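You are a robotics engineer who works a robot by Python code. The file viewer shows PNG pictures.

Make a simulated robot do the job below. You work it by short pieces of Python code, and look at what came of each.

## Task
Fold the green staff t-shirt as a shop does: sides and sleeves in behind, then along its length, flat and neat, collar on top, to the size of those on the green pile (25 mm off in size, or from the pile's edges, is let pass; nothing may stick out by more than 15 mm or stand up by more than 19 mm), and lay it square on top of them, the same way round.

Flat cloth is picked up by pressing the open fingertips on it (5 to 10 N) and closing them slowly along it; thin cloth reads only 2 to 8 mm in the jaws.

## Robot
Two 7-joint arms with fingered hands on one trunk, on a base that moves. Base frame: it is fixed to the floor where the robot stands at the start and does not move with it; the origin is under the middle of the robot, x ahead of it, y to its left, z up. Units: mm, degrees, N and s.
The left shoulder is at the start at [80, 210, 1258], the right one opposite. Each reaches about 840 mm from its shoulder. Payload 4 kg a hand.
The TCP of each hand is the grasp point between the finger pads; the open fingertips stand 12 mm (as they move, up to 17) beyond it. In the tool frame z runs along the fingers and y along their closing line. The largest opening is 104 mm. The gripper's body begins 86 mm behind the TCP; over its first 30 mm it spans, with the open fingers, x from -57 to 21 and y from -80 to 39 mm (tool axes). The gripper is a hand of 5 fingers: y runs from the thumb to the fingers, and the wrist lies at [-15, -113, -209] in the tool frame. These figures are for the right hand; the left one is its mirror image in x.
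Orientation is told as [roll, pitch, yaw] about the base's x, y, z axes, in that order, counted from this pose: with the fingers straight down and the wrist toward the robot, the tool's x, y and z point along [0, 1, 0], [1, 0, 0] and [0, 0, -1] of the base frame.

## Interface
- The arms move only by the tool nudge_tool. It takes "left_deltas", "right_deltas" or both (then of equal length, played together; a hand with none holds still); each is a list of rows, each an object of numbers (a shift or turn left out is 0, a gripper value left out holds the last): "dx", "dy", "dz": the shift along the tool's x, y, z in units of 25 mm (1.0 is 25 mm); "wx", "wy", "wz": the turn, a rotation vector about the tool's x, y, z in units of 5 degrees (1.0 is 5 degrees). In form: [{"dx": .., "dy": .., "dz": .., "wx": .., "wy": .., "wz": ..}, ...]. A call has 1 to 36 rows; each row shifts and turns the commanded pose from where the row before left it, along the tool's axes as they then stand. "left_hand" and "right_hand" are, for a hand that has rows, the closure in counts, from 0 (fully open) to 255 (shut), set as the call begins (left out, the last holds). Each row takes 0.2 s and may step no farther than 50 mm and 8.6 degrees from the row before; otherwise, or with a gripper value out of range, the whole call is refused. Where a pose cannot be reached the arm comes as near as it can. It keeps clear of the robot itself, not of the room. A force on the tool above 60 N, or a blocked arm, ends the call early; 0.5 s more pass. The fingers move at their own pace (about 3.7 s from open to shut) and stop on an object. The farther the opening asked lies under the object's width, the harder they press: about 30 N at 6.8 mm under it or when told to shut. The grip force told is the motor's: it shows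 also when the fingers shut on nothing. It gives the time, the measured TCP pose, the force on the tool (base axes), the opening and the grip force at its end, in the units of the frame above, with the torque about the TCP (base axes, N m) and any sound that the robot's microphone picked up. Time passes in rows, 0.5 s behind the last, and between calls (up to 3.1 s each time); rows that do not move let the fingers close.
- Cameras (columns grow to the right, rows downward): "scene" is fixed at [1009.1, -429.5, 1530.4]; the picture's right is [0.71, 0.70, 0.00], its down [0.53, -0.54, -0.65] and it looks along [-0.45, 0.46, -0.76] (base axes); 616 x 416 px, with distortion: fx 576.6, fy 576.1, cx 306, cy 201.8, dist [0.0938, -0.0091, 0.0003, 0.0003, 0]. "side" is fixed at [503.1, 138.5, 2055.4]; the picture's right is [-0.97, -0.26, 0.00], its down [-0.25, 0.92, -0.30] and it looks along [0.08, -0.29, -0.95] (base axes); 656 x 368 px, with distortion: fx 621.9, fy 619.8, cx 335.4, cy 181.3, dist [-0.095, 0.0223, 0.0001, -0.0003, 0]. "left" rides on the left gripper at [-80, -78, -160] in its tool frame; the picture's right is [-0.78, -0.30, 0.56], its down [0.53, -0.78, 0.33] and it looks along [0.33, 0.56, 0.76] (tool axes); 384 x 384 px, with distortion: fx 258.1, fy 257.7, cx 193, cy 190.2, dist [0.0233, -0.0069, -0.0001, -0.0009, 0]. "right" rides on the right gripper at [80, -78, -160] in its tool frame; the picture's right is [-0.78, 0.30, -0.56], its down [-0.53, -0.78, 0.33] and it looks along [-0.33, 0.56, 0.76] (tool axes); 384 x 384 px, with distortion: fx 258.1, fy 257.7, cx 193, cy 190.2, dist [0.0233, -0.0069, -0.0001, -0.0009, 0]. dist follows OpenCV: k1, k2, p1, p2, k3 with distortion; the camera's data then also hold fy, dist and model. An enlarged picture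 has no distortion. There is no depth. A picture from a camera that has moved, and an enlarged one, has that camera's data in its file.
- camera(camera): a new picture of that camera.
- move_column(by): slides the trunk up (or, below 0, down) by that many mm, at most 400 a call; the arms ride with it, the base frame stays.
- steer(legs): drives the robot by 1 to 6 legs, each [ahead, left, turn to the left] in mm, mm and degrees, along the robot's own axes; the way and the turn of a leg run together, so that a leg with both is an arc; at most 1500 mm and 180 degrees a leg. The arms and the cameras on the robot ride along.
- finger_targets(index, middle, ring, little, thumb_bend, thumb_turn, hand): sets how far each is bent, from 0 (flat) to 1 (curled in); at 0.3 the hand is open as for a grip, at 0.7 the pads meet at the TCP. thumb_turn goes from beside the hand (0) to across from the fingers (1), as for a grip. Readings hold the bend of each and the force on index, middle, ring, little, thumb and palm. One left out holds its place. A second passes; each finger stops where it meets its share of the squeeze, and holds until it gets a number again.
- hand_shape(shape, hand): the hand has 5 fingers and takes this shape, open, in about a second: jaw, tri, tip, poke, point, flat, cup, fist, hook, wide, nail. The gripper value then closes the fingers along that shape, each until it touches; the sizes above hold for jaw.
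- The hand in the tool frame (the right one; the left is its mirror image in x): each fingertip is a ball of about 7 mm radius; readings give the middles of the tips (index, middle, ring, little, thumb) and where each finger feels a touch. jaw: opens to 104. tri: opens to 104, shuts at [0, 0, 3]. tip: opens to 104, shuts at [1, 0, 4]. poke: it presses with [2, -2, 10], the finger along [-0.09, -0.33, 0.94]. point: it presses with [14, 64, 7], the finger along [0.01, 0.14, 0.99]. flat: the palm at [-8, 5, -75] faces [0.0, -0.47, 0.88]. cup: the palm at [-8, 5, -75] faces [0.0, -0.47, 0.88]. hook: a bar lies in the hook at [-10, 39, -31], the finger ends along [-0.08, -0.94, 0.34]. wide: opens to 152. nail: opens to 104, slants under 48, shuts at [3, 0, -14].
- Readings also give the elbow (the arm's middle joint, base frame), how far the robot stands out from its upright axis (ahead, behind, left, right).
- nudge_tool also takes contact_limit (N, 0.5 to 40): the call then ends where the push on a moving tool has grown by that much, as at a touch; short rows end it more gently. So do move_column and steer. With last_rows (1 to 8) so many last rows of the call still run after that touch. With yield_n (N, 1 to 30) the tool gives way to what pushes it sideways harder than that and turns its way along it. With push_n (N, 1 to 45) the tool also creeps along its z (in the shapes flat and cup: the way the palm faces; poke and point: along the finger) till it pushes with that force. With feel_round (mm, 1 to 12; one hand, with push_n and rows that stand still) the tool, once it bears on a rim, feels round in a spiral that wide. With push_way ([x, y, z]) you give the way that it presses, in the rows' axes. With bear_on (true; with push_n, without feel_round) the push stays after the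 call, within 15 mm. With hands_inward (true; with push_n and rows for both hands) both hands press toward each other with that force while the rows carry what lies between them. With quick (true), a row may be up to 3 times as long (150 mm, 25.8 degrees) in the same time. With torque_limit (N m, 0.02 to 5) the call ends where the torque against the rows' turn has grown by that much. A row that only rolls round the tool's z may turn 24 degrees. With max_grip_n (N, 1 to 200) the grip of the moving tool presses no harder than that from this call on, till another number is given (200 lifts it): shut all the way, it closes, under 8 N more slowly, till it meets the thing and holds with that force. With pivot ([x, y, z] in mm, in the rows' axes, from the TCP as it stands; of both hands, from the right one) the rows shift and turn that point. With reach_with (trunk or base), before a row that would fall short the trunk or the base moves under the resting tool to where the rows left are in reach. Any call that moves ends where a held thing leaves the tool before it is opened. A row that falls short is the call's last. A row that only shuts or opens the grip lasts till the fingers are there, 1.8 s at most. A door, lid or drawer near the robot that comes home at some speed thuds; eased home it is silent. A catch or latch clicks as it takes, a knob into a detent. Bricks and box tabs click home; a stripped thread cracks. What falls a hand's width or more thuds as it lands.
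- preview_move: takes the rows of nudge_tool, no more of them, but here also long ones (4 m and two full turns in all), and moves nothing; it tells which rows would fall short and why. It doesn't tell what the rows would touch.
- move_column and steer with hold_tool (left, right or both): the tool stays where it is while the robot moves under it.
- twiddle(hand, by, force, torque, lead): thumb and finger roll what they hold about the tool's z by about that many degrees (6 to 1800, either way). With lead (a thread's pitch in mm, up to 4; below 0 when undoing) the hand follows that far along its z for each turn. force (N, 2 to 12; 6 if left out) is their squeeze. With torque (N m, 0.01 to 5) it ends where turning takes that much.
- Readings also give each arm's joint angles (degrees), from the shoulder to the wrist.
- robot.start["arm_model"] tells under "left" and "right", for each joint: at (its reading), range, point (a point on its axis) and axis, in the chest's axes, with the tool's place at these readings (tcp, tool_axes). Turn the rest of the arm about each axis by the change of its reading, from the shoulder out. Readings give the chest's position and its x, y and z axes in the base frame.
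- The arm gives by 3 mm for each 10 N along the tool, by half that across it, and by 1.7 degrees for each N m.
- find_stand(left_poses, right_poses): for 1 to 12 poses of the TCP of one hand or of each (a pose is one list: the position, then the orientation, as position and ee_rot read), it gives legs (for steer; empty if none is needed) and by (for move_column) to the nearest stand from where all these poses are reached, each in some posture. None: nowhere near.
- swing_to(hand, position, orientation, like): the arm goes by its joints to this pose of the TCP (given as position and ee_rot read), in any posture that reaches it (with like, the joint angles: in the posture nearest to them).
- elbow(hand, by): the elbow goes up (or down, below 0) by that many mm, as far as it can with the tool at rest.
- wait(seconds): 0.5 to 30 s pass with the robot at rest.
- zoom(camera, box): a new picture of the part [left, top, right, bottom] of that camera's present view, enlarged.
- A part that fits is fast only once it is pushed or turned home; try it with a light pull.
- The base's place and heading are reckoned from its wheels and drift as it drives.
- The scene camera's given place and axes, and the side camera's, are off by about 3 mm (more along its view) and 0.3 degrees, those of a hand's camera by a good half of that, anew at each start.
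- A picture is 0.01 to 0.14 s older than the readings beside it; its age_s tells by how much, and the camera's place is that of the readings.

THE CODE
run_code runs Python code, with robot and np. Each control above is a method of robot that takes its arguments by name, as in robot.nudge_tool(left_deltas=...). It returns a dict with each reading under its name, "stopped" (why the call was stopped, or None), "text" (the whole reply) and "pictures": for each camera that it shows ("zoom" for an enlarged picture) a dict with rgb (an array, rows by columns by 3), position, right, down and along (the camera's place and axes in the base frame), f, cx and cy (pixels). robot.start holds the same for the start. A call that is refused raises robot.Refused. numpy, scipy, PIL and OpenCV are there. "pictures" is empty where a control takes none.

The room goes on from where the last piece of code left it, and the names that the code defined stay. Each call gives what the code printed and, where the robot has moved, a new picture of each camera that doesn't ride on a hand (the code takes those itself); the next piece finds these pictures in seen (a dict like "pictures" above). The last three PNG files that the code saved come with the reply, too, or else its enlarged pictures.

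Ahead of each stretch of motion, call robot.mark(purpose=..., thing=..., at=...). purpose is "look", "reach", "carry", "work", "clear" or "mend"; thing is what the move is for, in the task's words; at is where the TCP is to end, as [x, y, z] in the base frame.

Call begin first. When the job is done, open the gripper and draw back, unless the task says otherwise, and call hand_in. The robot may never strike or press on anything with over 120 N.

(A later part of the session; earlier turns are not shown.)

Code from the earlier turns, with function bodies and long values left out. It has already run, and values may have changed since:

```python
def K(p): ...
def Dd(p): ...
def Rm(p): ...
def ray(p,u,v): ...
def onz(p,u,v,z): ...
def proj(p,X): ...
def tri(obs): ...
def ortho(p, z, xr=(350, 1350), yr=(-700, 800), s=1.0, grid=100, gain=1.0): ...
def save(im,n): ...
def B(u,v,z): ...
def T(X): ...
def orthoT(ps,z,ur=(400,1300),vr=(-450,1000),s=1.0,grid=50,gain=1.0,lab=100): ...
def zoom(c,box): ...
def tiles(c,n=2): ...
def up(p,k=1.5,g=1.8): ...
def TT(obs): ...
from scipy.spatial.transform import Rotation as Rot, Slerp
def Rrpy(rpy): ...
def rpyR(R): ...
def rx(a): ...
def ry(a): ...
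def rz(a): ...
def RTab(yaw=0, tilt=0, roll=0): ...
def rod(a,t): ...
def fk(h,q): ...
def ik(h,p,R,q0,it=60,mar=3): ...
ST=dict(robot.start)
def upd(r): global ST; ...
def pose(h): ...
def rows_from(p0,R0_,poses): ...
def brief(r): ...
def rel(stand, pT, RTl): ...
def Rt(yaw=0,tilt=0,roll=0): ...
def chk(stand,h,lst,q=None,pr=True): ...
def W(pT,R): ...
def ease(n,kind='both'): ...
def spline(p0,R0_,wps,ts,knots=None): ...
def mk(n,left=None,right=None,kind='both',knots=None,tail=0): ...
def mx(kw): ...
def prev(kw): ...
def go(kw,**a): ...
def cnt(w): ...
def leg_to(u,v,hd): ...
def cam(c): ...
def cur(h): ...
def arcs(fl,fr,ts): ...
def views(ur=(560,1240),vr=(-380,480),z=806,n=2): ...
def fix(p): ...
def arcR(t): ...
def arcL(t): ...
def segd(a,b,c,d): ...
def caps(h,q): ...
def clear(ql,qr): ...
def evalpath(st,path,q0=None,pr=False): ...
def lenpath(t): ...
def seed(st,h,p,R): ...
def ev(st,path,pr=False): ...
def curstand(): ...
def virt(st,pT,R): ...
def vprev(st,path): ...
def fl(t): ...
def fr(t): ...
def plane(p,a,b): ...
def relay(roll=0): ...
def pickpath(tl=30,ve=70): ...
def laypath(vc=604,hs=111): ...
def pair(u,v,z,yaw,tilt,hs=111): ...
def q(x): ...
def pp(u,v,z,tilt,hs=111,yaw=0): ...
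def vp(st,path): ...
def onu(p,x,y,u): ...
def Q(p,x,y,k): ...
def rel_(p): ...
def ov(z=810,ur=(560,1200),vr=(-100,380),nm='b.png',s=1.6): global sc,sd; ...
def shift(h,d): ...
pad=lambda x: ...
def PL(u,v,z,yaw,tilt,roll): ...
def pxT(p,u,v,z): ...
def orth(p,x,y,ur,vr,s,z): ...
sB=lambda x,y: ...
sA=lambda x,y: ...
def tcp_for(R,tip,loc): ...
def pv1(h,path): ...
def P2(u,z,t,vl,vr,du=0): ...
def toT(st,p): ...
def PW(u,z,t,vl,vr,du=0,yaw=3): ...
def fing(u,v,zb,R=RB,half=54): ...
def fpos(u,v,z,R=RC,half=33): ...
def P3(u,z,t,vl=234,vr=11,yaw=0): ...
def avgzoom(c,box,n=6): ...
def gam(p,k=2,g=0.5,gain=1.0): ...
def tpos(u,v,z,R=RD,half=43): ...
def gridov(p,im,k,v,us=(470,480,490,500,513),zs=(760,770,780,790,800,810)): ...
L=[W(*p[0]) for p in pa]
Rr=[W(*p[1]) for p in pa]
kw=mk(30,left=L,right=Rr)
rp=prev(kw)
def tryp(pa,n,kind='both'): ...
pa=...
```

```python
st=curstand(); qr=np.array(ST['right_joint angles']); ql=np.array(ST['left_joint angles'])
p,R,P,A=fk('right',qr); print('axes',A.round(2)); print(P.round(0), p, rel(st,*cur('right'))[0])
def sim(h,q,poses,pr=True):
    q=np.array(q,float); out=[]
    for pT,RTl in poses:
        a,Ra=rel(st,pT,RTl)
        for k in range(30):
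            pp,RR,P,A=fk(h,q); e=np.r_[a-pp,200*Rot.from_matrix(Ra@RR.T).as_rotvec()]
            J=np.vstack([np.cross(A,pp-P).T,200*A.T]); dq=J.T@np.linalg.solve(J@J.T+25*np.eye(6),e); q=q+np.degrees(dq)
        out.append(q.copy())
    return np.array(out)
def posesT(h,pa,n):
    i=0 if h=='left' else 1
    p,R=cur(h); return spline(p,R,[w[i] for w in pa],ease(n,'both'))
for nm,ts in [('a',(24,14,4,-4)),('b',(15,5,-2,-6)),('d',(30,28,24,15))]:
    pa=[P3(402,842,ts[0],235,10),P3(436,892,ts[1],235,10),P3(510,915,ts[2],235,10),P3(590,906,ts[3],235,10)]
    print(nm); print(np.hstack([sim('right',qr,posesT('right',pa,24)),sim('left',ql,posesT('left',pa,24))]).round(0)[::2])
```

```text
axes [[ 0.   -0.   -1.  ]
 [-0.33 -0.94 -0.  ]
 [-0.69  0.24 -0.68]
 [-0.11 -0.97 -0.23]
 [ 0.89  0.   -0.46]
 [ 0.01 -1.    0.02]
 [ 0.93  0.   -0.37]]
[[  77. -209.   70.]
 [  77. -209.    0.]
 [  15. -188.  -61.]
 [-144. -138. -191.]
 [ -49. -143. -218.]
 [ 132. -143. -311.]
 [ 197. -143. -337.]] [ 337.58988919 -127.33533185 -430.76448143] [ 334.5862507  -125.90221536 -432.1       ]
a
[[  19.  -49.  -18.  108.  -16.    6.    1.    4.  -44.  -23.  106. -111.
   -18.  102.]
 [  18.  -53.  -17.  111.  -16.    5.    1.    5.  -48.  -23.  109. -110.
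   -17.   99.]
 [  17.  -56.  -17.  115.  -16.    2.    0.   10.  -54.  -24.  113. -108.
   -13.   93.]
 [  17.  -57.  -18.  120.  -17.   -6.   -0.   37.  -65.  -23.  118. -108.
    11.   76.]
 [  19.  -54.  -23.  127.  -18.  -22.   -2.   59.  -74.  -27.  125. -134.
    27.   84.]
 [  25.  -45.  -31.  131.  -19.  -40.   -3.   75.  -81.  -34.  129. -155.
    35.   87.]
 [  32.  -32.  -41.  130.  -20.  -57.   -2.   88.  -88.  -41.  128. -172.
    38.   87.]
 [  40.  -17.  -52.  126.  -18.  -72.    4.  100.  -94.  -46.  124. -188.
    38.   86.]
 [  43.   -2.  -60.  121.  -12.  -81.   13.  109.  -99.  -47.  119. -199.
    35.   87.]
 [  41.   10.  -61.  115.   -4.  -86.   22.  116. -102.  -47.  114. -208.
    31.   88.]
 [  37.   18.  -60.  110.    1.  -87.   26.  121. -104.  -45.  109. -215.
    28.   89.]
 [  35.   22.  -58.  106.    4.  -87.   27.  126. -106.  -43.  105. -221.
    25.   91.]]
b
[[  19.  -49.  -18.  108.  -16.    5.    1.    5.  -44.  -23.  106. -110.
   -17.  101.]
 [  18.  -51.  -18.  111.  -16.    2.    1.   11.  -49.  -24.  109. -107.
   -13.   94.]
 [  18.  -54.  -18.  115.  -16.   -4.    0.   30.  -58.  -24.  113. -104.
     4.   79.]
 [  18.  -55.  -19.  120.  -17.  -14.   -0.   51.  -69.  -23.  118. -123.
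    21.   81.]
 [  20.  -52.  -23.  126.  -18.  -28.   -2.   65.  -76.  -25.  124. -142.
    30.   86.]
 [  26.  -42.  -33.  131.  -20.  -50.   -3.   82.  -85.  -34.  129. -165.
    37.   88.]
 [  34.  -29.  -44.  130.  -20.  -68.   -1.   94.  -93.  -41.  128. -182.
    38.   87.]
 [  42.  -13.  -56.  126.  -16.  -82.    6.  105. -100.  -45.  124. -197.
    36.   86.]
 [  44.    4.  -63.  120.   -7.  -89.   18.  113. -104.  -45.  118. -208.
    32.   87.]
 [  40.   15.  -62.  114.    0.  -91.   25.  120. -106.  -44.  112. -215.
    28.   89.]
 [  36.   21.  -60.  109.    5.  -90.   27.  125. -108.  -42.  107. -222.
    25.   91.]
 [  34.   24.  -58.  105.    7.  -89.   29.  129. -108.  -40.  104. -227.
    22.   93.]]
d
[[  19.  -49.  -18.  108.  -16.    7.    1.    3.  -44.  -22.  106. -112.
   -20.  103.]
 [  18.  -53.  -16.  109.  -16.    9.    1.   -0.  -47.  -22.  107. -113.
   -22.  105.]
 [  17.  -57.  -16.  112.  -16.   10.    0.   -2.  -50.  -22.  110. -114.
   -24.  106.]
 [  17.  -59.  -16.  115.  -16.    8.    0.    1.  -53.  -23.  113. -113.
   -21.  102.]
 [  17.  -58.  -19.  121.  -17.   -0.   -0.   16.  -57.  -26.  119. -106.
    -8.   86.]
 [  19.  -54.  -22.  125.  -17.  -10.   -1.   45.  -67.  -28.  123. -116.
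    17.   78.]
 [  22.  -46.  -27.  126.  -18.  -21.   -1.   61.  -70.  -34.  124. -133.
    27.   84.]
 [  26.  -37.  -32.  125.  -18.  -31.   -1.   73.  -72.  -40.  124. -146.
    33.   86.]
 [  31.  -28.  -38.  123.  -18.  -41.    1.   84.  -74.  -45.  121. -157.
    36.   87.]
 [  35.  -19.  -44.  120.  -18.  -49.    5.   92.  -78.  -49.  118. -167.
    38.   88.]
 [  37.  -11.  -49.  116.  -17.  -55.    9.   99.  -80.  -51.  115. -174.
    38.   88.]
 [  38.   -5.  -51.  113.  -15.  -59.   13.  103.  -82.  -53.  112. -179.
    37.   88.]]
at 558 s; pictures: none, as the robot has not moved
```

```python
from scipy.interpolate import PchipInterpolator
def arc(n,tl,pts,vl=235,vr=10,yawr=0):
    # positions by eased spline, tilt by row table tl=[(row,tilt)..]
    out={}
    tt=np.interp(np.arange(1,n+1),[a for a,b in tl],[b for a,b in tl])
    for h,v in (('left',vl),('right',vr)):
        p,R=cur(h); ps=spline(p,R,[(np.array([u,v,z],float),R) for u,z in pts],ease(n,'both'))
        poses=[W(q[0],Rt(yawr if h=='right' else 0,t)) for q,t in zip(ps,tt)]
        out[h+'_deltas']=rows_from(*pose(h),poses)
    return out
def pk(kw):
    try: rp=robot.preview_move(**kw)
    except robot.Refused as e: return 'REF '+str(e)[:100]
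    return ' | '.join(l for l in rp['text'].split('\n') if 'fingertips' not in l)[:200]
pts=[(402,842),(436,892),(510,915),(590,906)]
for n in (24,28,32):
  for tl in ([(0,31.4),(3,10),(10,2),(n,-6)],[(0,31.4),(4,10),(10,2),(n,-6)],[(0,31.4),(2,15),(10,6),(n,-6)],[(0,31.4),(7,31),(10,10),(n,-6)],[(0,31.4),(9,30),(13,10),(n,-6)]):
    print(n,tl,pk(arc(n,tl,pts)))
```

```text
24 [(0, 31.4), (3, 10), (10, 2), (24, -6)] every row is in reach
24 [(0, 31.4), (4, 10), (10, 2), (24, -6)] every row is in reach
24 [(0, 31.4), (2, 15), (10, 6), (24, -6)] every row is in reach
24 [(0, 31.4), (7, 31), (10, 10), (24, -6)] right hand would fall short: row 17, 20, 21, 22, 23, 24 (row 17: joint 5, 7 at its end (1 is at the shoulder); short by 7.0 mm and 1.0 degrees; another posture of the arm reaches the last pose; with r
24 [(0, 31.4), (9, 30), (13, 10), (24, -6)] right hand would fall short: row 18, 21, 22, 23, 24 (row 18: joint 5, 7 at its end (1 is at the shoulder); short by 13.0 mm and 2.0 degrees; another posture of the arm reaches the last pose; with reac
28 [(0, 31.4), (3, 10), (10, 2), (28, -6)] every row is in reach
28 [(0, 31.4), (4, 10), (10, 2), (28, -6)] every row is in reach
28 [(0, 31.4), (2, 15), (10, 6), (28, -6)] every row is in reach
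28 [(0, 31.4), (7, 31), (10, 10), (28, -6)] right hand would fall short: row 20, 23, 25, 26, 27, 28 (row 20: joint 5, 7 at its end (1 is at the shoulder); short by 12.0 mm and 1.0 degrees; another posture of the arm reaches the last pose; with 
28 [(0, 31.4), (9, 30), (13, 10), (28, -6)] right hand would fall short: row 21, 24, 25, 26, 27, 28 (row 21: joint 5, 7 at its end (1 is at the shoulder); short by 11.0 mm and 1.0 degrees; another posture of the arm reaches the last pose; with 
32 [(0, 31.4), (3, 10), (10, 2), (32, -6)] every row is in reach
32 [(0, 31.4), (4, 10), (10, 2), (32, -6)] every row is in reach
32 [(0, 31.4), (2, 15), (10, 6), (32, -6)] every row is in reach
32 [(0, 31.4), (7, 31), (10, 10), (32, -6)] right hand would fall short: row 23, 26, 28, 29, 30, 31 (row 23: joint 5, 7 at its end (1 is at the shoulder); short by 11.0 mm and 1.0 degrees; another posture of the arm reaches the last pose; with 
32 [(0, 31.4), (9, 30), (13, 10), (32, -6)] right hand would fall short: row 23, 26, 28, 29, 30, 31, 32 (row 23: joint 5, 7 at its end (1 is at the shoulder); short by 10.0 mm and 1.0 degrees; another posture of the arm reaches the last pose; w
at 558 s; pictures: scene, side
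```

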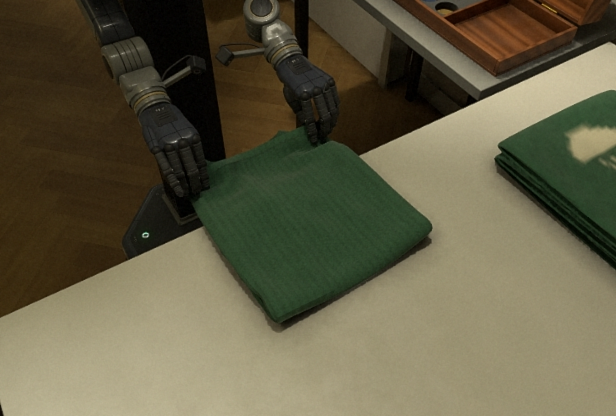

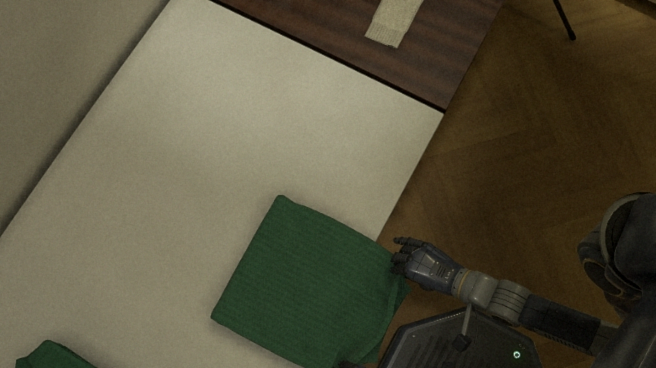

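```python
kw=arc(28,[(0,31.4),(3,11),(10,3),(28,-6)],pts)
print(pk(kw))
robot.mark(purpose='work',thing='green staff t-shirt (turn the packet print side up)',at=W((590,235,906),Rt(0,-6))[0].tolist())
r=go(kw)
l=cam('left'); r_=cam('right')
save(np.hstack([gam(l,2,0.6),gam(r_,2,0.6)]),'c.png')
z=avgzoom('scene',(170,60,440,330),4); save(gam(z,2,0.6),'a.png')
```

```text
every row is in reach
stopped None t 565.7 base [141.8, 113.4, -13.8] chest [146.6, 113.4, 1253.9]
left T [593.8 241.2 906. ] rpyT [-0.1  5.9 -0.1] F [ 0.8 -0.1  0.1] w 0.0 g 30.7 ff [0.0, 0.0, 0.0, 0.0, 0.0, 0.1] q [-5.5, 17.8, -14.4, 102.1, -6.0, -89.9, 19.0] elb [267. 353. 962.]
right T [593.7  15.1 905.7] rpyT [ 0.   5.8 -0. ] F [-1.5  1.   1.6] w 0.0 g 30.0 ff [0.0, 0.1, 0.0, 0.0, 0.0, 0.0] q [26.4, 21.7, -47.3, 103.7, 4.1, -89.3, 23.8] elb [ 273. -122.  970.]
at 566 s; pictures: scene, side, c.png, a.png
```

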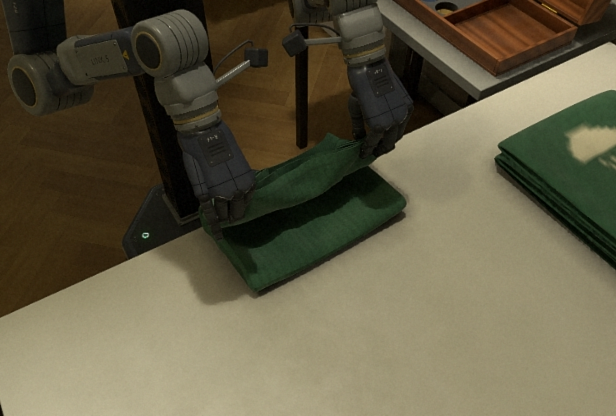

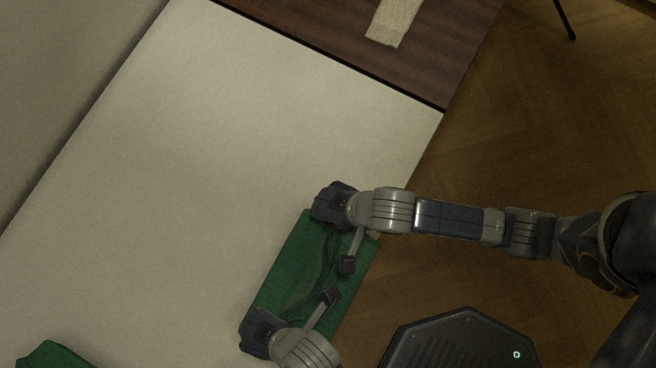

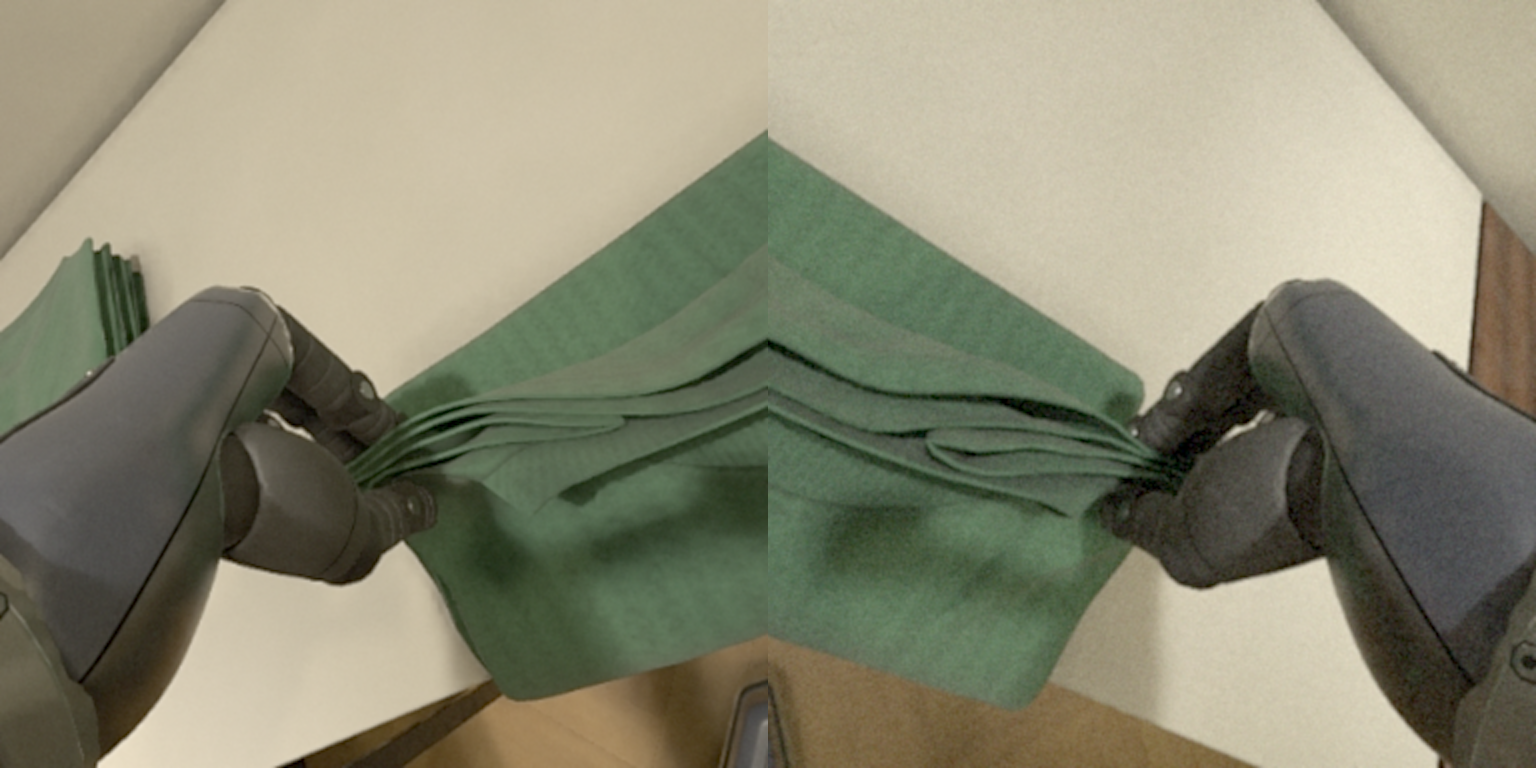

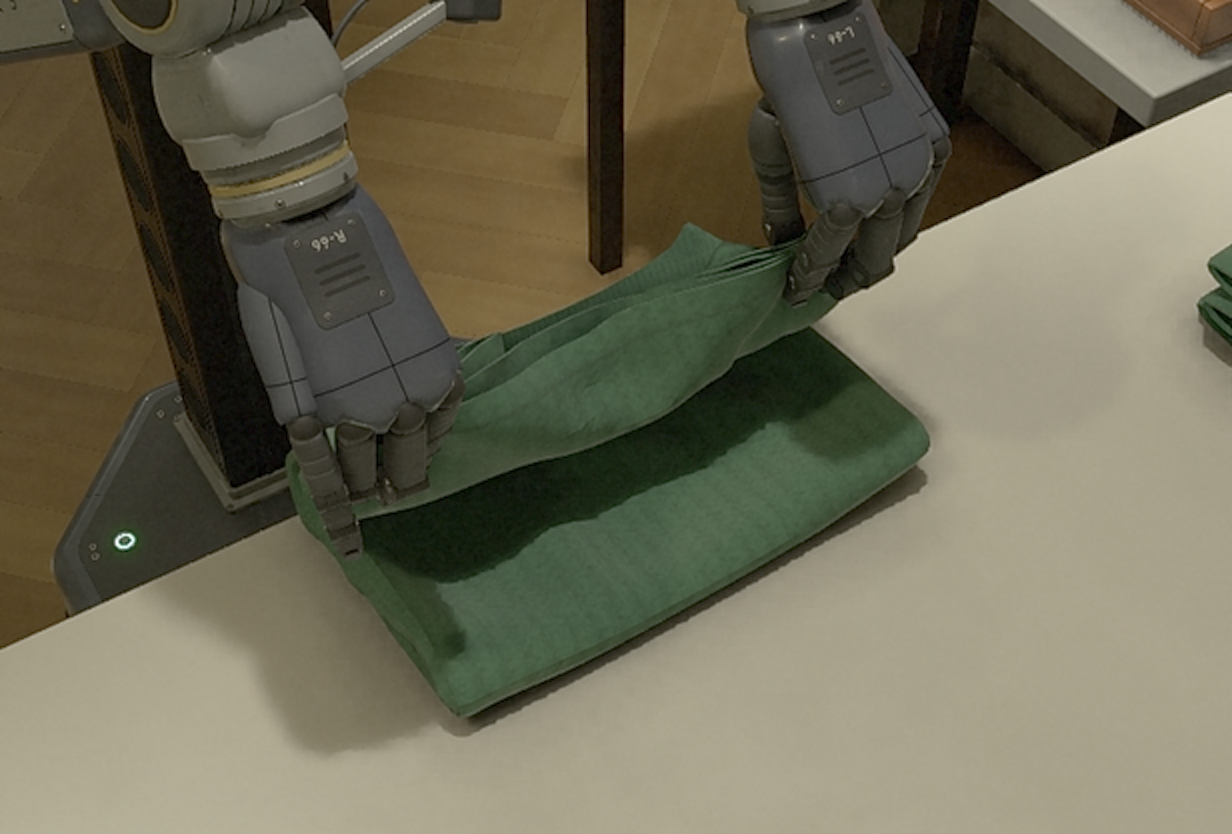

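```python
st=curstand(); leg=leg_to(st[0]+240,st[1],0); print(leg)
robot.mark(purpose='work',thing='green staff t-shirt (turn the packet print side up)',at=W((830,235,906),Rt(0,-6))[0].tolist())
r=upd(robot.steer(legs=[leg])); brief(r); print(curstand())
l=cam('left'); r_=cam('right')
save(np.hstack([gam(l,2,0.6),gam(r_,2,0.6)]),'c.png')
z=avgzoom('scene',(220,120,520,400),4); save(gam(z,2,0.6),'a.png')
```

```text
[239.99975630601475, 0.4188790204786584, 0.20000000000000107]
stopped None t 568.1 base [380.6, 56.4, -14.0] chest [389.4, 54.6, 1253.9]
left T [839.6 243.4 905.6] rpyT [0.3 6.3 0.2] F [0.6 0.5 0.9] w 0.0 g 30.2 ff [0.1, 0.0, 0.0, 0.1, 0.1, 0.0] q [-5.7, 17.8, -14.6, 102.5, -6.3, -90.6, 19.0] elb [511. 354. 962.]
right T [841.   17.2 904.5] rpyT [0.  6.  0.2] F [-0.4 -0.3  0.6] w 0.0 g 29.8 ff [0.1, 0.0, 0.0, 0.0, 0.1, 0.0] q [26.5, 21.4, -47.3, 104.2, 3.9, -89.5, 23.8] elb [ 519. -120.  970.]
(np.float64(353.66634164120865), np.float64(138.31368867947577), -0.40000000000000036, 1253.9)
at 569 s; pictures: scene, side, c.png, a.png
```

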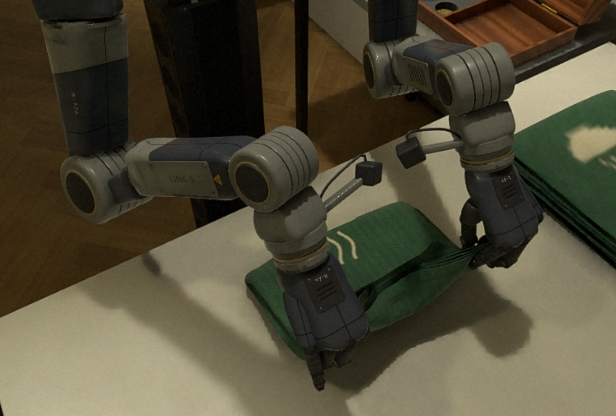

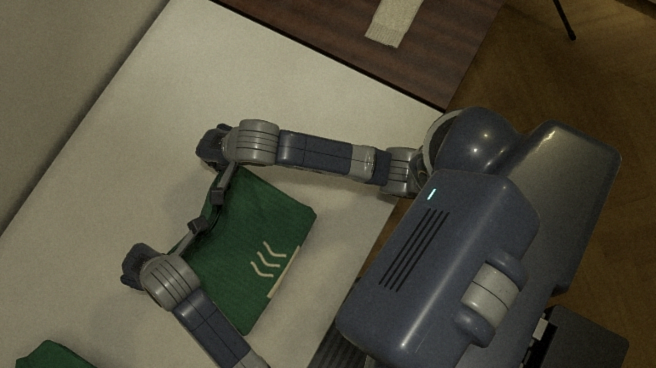

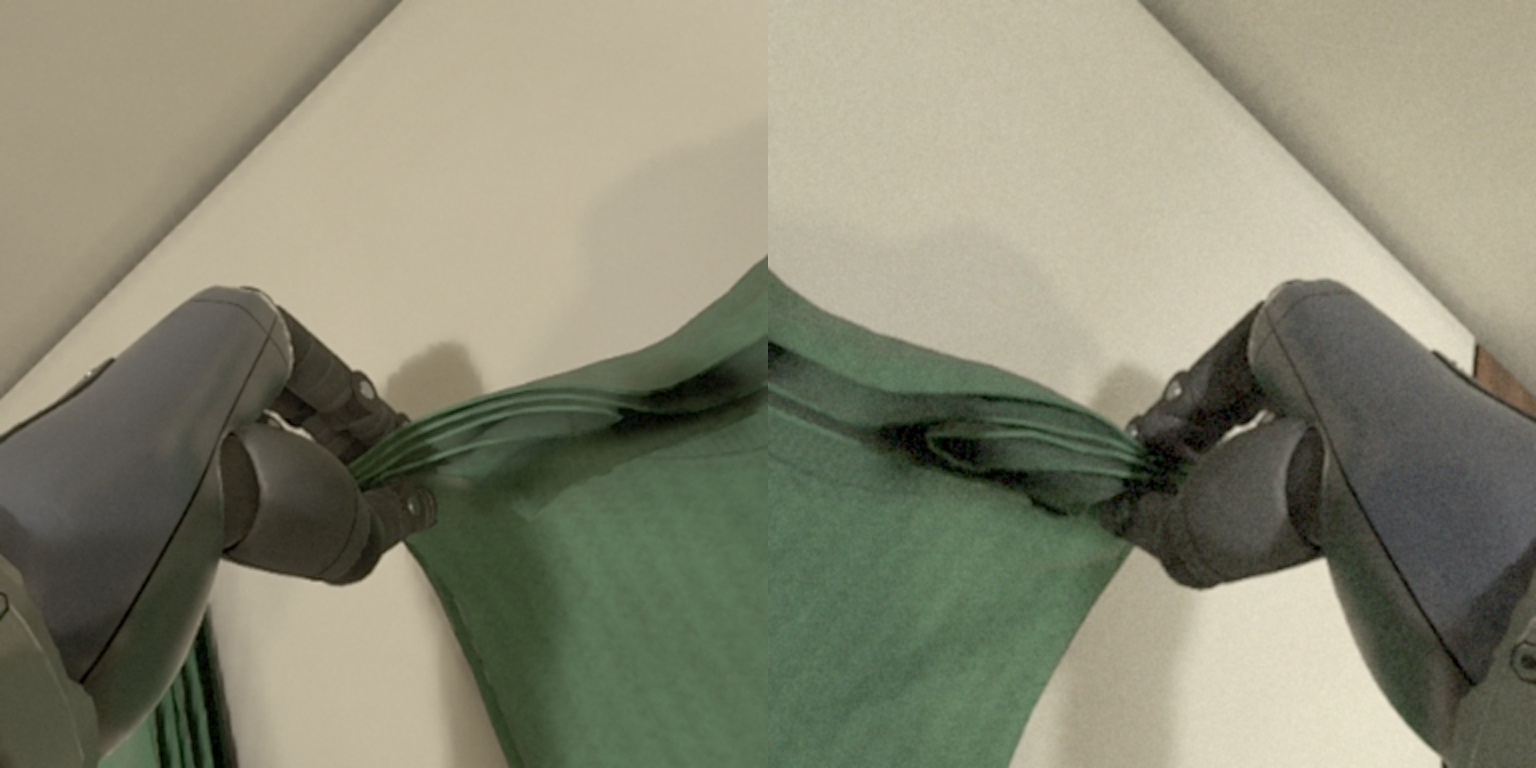

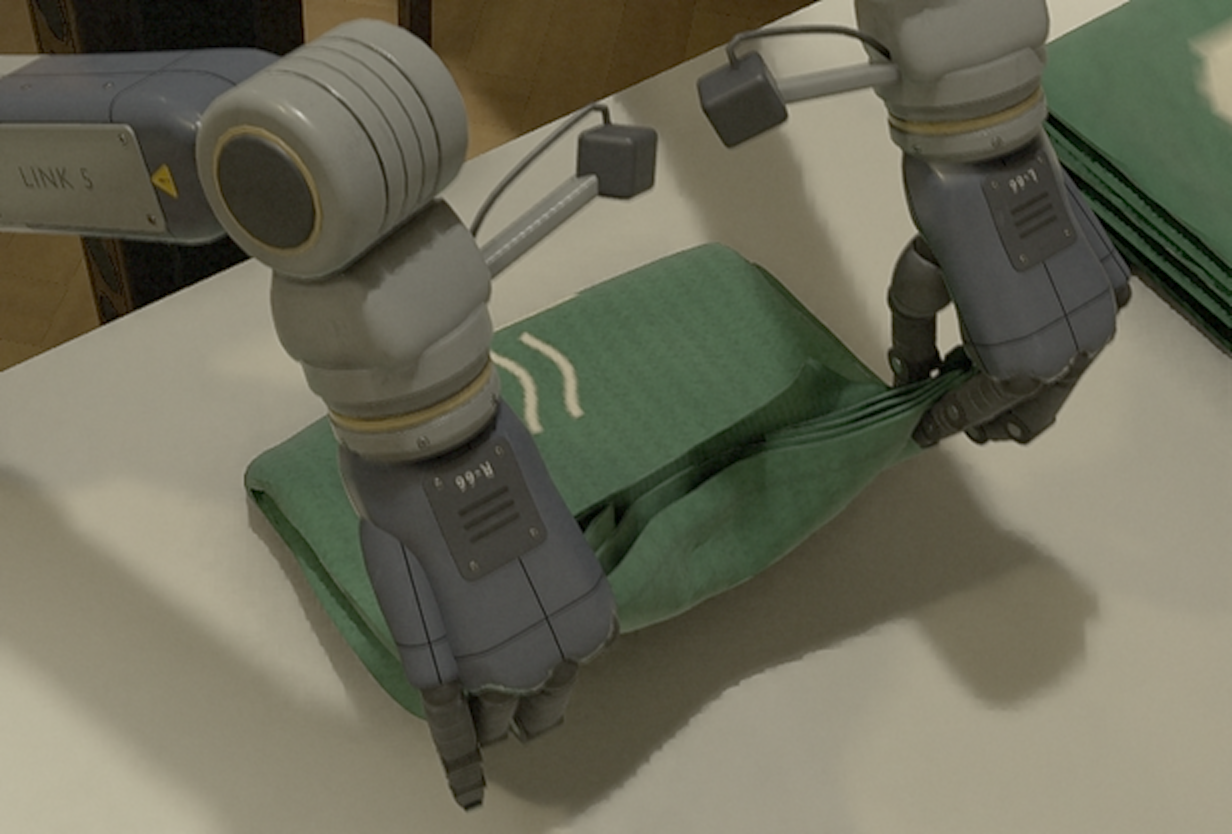

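```python
st=curstand(); print(st, ST['trunk travel left (down, up)'])
for du,dz in ((0,0),(60,0),(90,0),(60,80),(90,80),(90,150)):
    for t in (-20,-30,-40):
        s2=(st[0]+du,st[1],0,st[3]+dz)
        path=[P3(837+du,905+dz,-6,235,10),P3(930,900,t*0.7,235,10),P3(975,880,t,235,10),P3(990,830,t,235,10),P3(1040,830,t,235,10)]
        print(du,dz,t,vp(s2,path)[:230])
```

```text
(np.float64(353.66634164120865), np.float64(138.31368867947577), -0.40000000000000036, 1253.9) [-629.0, 211.0]
0 0 -20 left hand would fall short: row 5 (row 5: joint 4 at its end (1 is at the shoulder); short by 7.0 mm and 0.0 degrees; the last pose is in reach with the trunk moved by -50.0 mm; with reach_with the robot looks for a place from whi
0 0 -30 left hand would fall short: row 5 (row 5: joint 4 at its end (1 is at the shoulder); short by 48.0 mm and 0.0 degrees; no clear posture reaches the last pose from here; it does with the base 100.0 mm ahead and 0.0 to the left; it 
0 0 -40 left hand would fall short: row 3, 4, 5 (row 3: joint 4 at its end (1 is at the shoulder); short by 6.0 mm and 1.0 degrees; no clear posture reaches the last pose from here; it does with the base 200.0 mm ahead and 0.0 to the left
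60 0 -20 every row is in reach
60 0 -30 every row is in reach
60 0 -40 left hand would fall short: row 5 (row 5: joint 4 at its end (1 is at the shoulder); short by 31.0 mm and 0.0 degrees; the last pose is in reach with the trunk moved by -150.0 mm; with reach_with the robot looks for a place from w
90 0 -20 every row is in reach
90 0 -30 every row is in reach
90 0 -40 every row is in reach
60 80 -20 every row is in reach
60 80 -30 left hand would fall short: row 5 (row 5: joint 4 at its end (1 is at the shoulder); short by 21.0 mm and 0.0 degrees; the last pose is in reach with the trunk moved by -50.0 mm; with reach_with the robot looks for a place from wh
60 80 -40 left hand would fall short: row 4, 5 (row 4: joint 4 at its end (1 is at the shoulder); short by 18.0 mm and 0.0 degrees; the last pose is in reach with the trunk moved by -250.0 mm; with reach_with the robot looks for a place fro
90 80 -20 every row is in reach
90 80 -30 every row is in reach
90 80 -40 left hand would fall short: row 5 (row 5: joint 4 at its end (1 is at the shoulder); short by 35.0 mm and 0.0 degrees; the last pose is in reach with the trunk moved by -100.0 mm; with reach_with the robot looks for a place from w
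90 150 -20 every row is in reach
90 150 -30 left hand would fall short: row 5 (row 5: joint 4 at its end (1 is at the shoulder); short by 32.0 mm and 0.0 degrees; the last pose is in reach with the trunk moved by -200.0 mm; with reach_with the robot looks for a place from w
90 150 -40 left hand would fall short: row 4, 5 (row 4: joint 4 at its end (1 is at the shoulder); short by 28.0 mm and 0.0 degrees; the last pose is in reach with the trunk moved by -150.0 mm; with reach_with the robot looks for a place fro
at 569 s; pictures: scene, side
```

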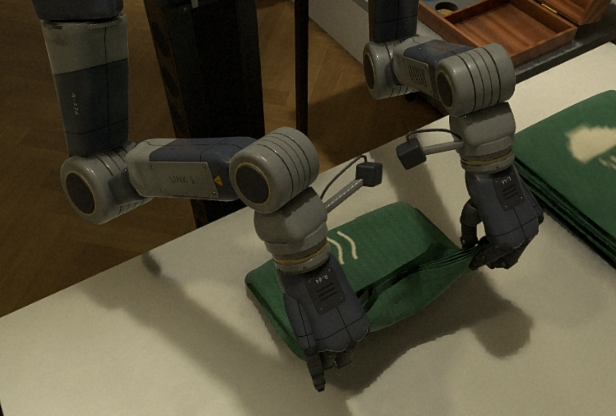

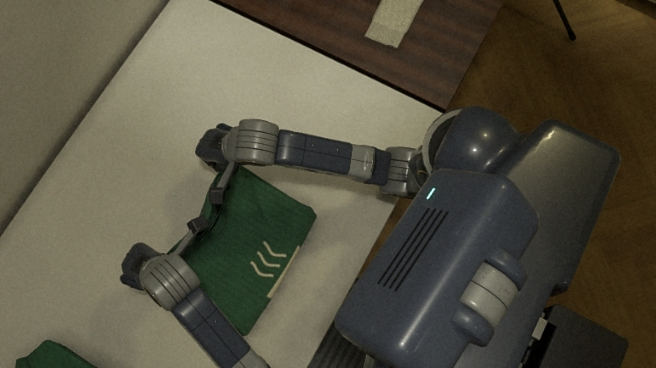

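```python
st=curstand(); leg=leg_to(st[0]+78,st[1],0); print(leg)
robot.mark(purpose='work',thing='green staff t-shirt (turn the packet print side up)',at=W((945,235,900),Rt(0,-25))[0].tolist())
r=upd(robot.steer(legs=[leg])); brief(r); print(curstand())
pa=[P3(945,902,-24,236,10)]
kw=mk(8,left=[W(*p[0]) for p in pa],right=[W(*p[1]) for p in pa])
s=pk(kw); print(s)
if 'every row' in s and r['stopped'] is None:
    r=go(kw)
l=cam('left'); r_=cam('right')
save(np.hstack([gam(l,2,0.6),gam(r_,2,0.6)]),'c.png')
z=avgzoom('scene',(220,150,520,416),4); save(gam(z,2,0.6),'a.png')
```

```text
[77.99968319762608, 0.27227136331111756, 0.40000000000000036]
stopped None t 571.0 base [461.4, 39.7, -13.1] chest [463.6, 38.5, 1253.9]
left T [917.6 248.5 906.8] rpyT [0.2 6.1 0.6] F [ 1.4 -0.2  1.1] w 0.0 g 30.1 ff [0.0, 0.0, 0.0, 0.0, 0.0, 0.0] q [-5.7, 18.0, -14.5, 102.2, -6.2, -90.4, 19.0] elb [591. 356. 963.]
right T [920.5  22.5 905.9] rpyT [-0.   5.8  0.7] F [-2.1 -0.6 -0.2] w 0.0 g 30.3 ff [0.1, 0.0, 0.0, 0.0, 0.1, 0.1] q [26.4, 21.6, -47.3, 103.9, 4.0, -89.3, 23.8] elb [ 602. -119.  970.]
(np.float64(436.12766377676843), np.float64(141.0814227085033), 0.5, 1253.9)
every row is in reach
stopped None t 573.6 base [461.2, 39.7, -13.1] chest [464.0, 38.2, 1253.9]
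left T [947.7 241.8 901.6] rpyT [ 0.2 23.9  0.1] F [1.5 1.1 2. ] w 0.0 g 30.2 ff [0.0, 0.0, 0.1, 0.0, 0.0, 0.0] q [-7.0, 35.7, -11.3, 79.3, 2.7, -101.7, 17.2] elb [675. 343. 999.]
right T [947.8  15.6 902. ] rpyT [ 0.1 23.7 -0.2] F [-1.6  0.3 -1.1] w 0.0 g 30.2 ff [0.0, 0.0, 0.0, 0.1, 0.0, 0.0] q [17.7, 39.0, -40.0, 82.5, 19.9, -100.0, 24.9] elb [ 685. -127. 1011.]
at 574 s; pictures: scene, side, c.png, a.png
```

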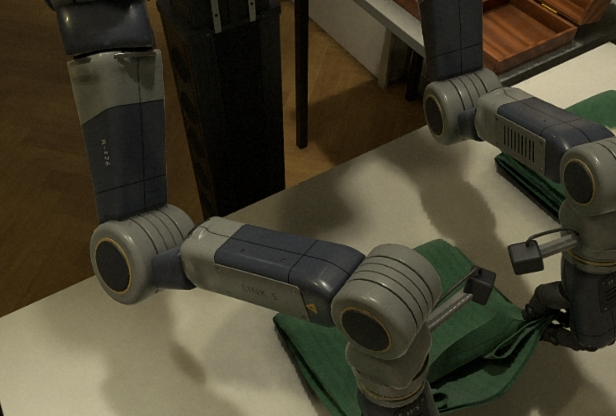

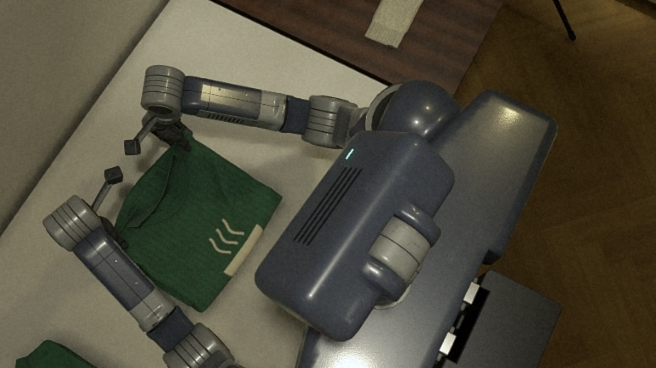

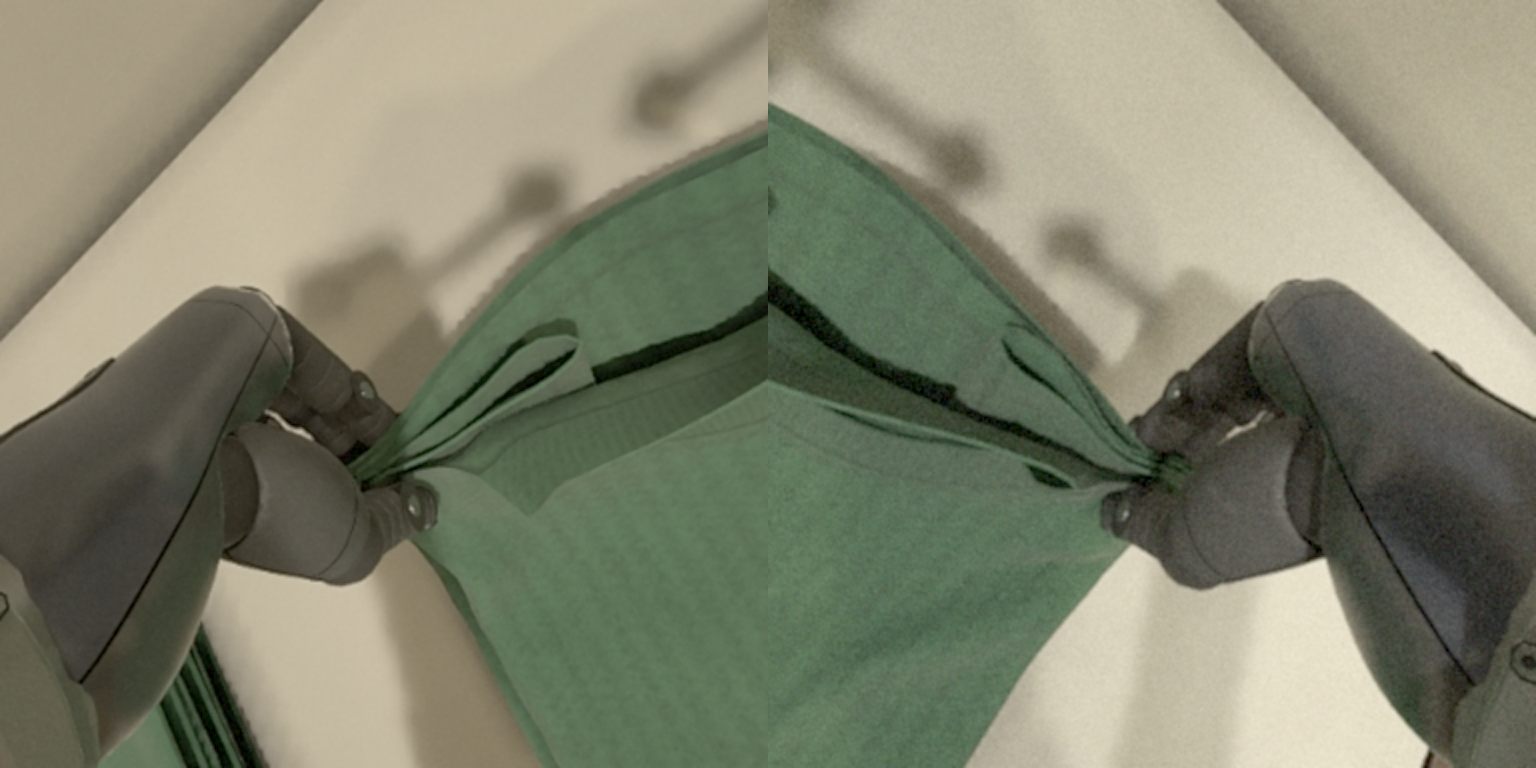

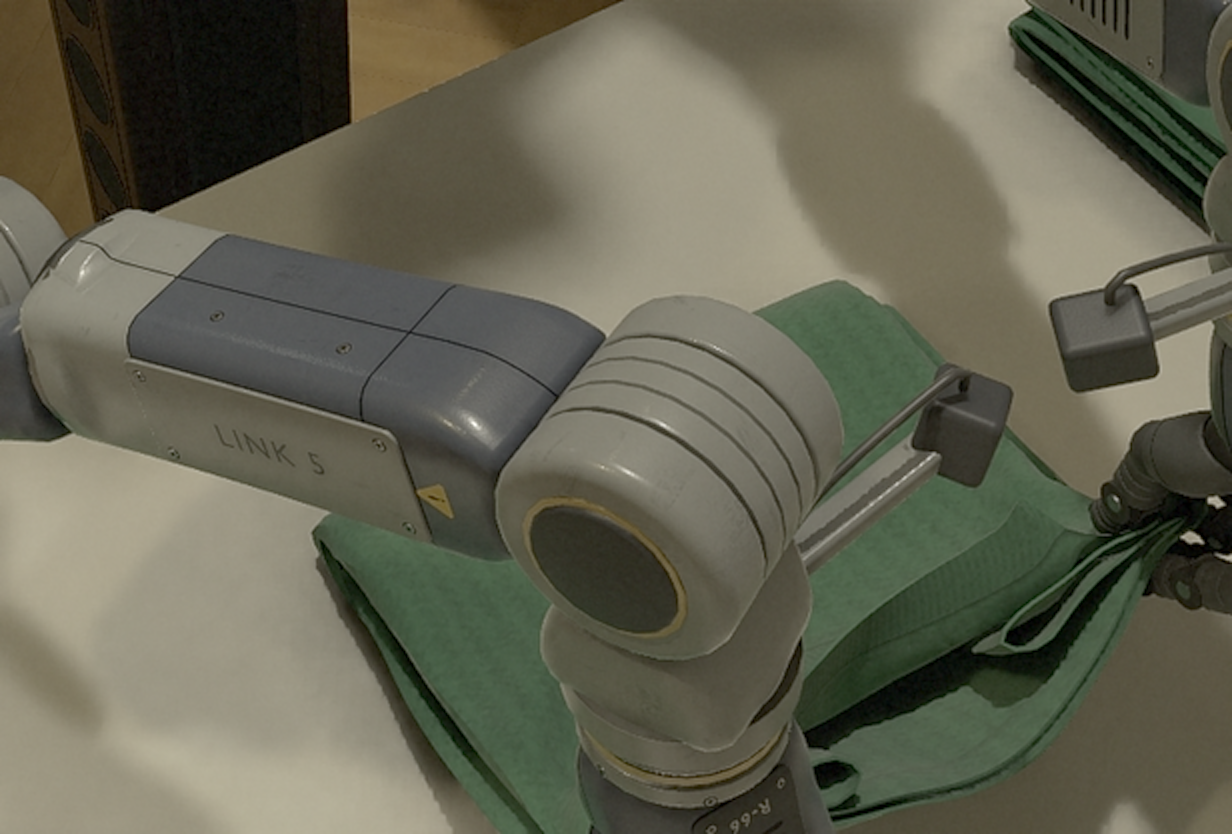

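```python
ov(z=820,ur=(600,1100),vr=(-100,380))
z=avgzoom('scene',(262,295,362,395),6); save(gam(z,1.5,0.5),'a.png')
z2=avgzoom('side',(100,110,320,330),6); save(gam(z2,1.6,0.5),'c.png')
```

```text
at 574 s; pictures: b.png, a.png, c.png
```

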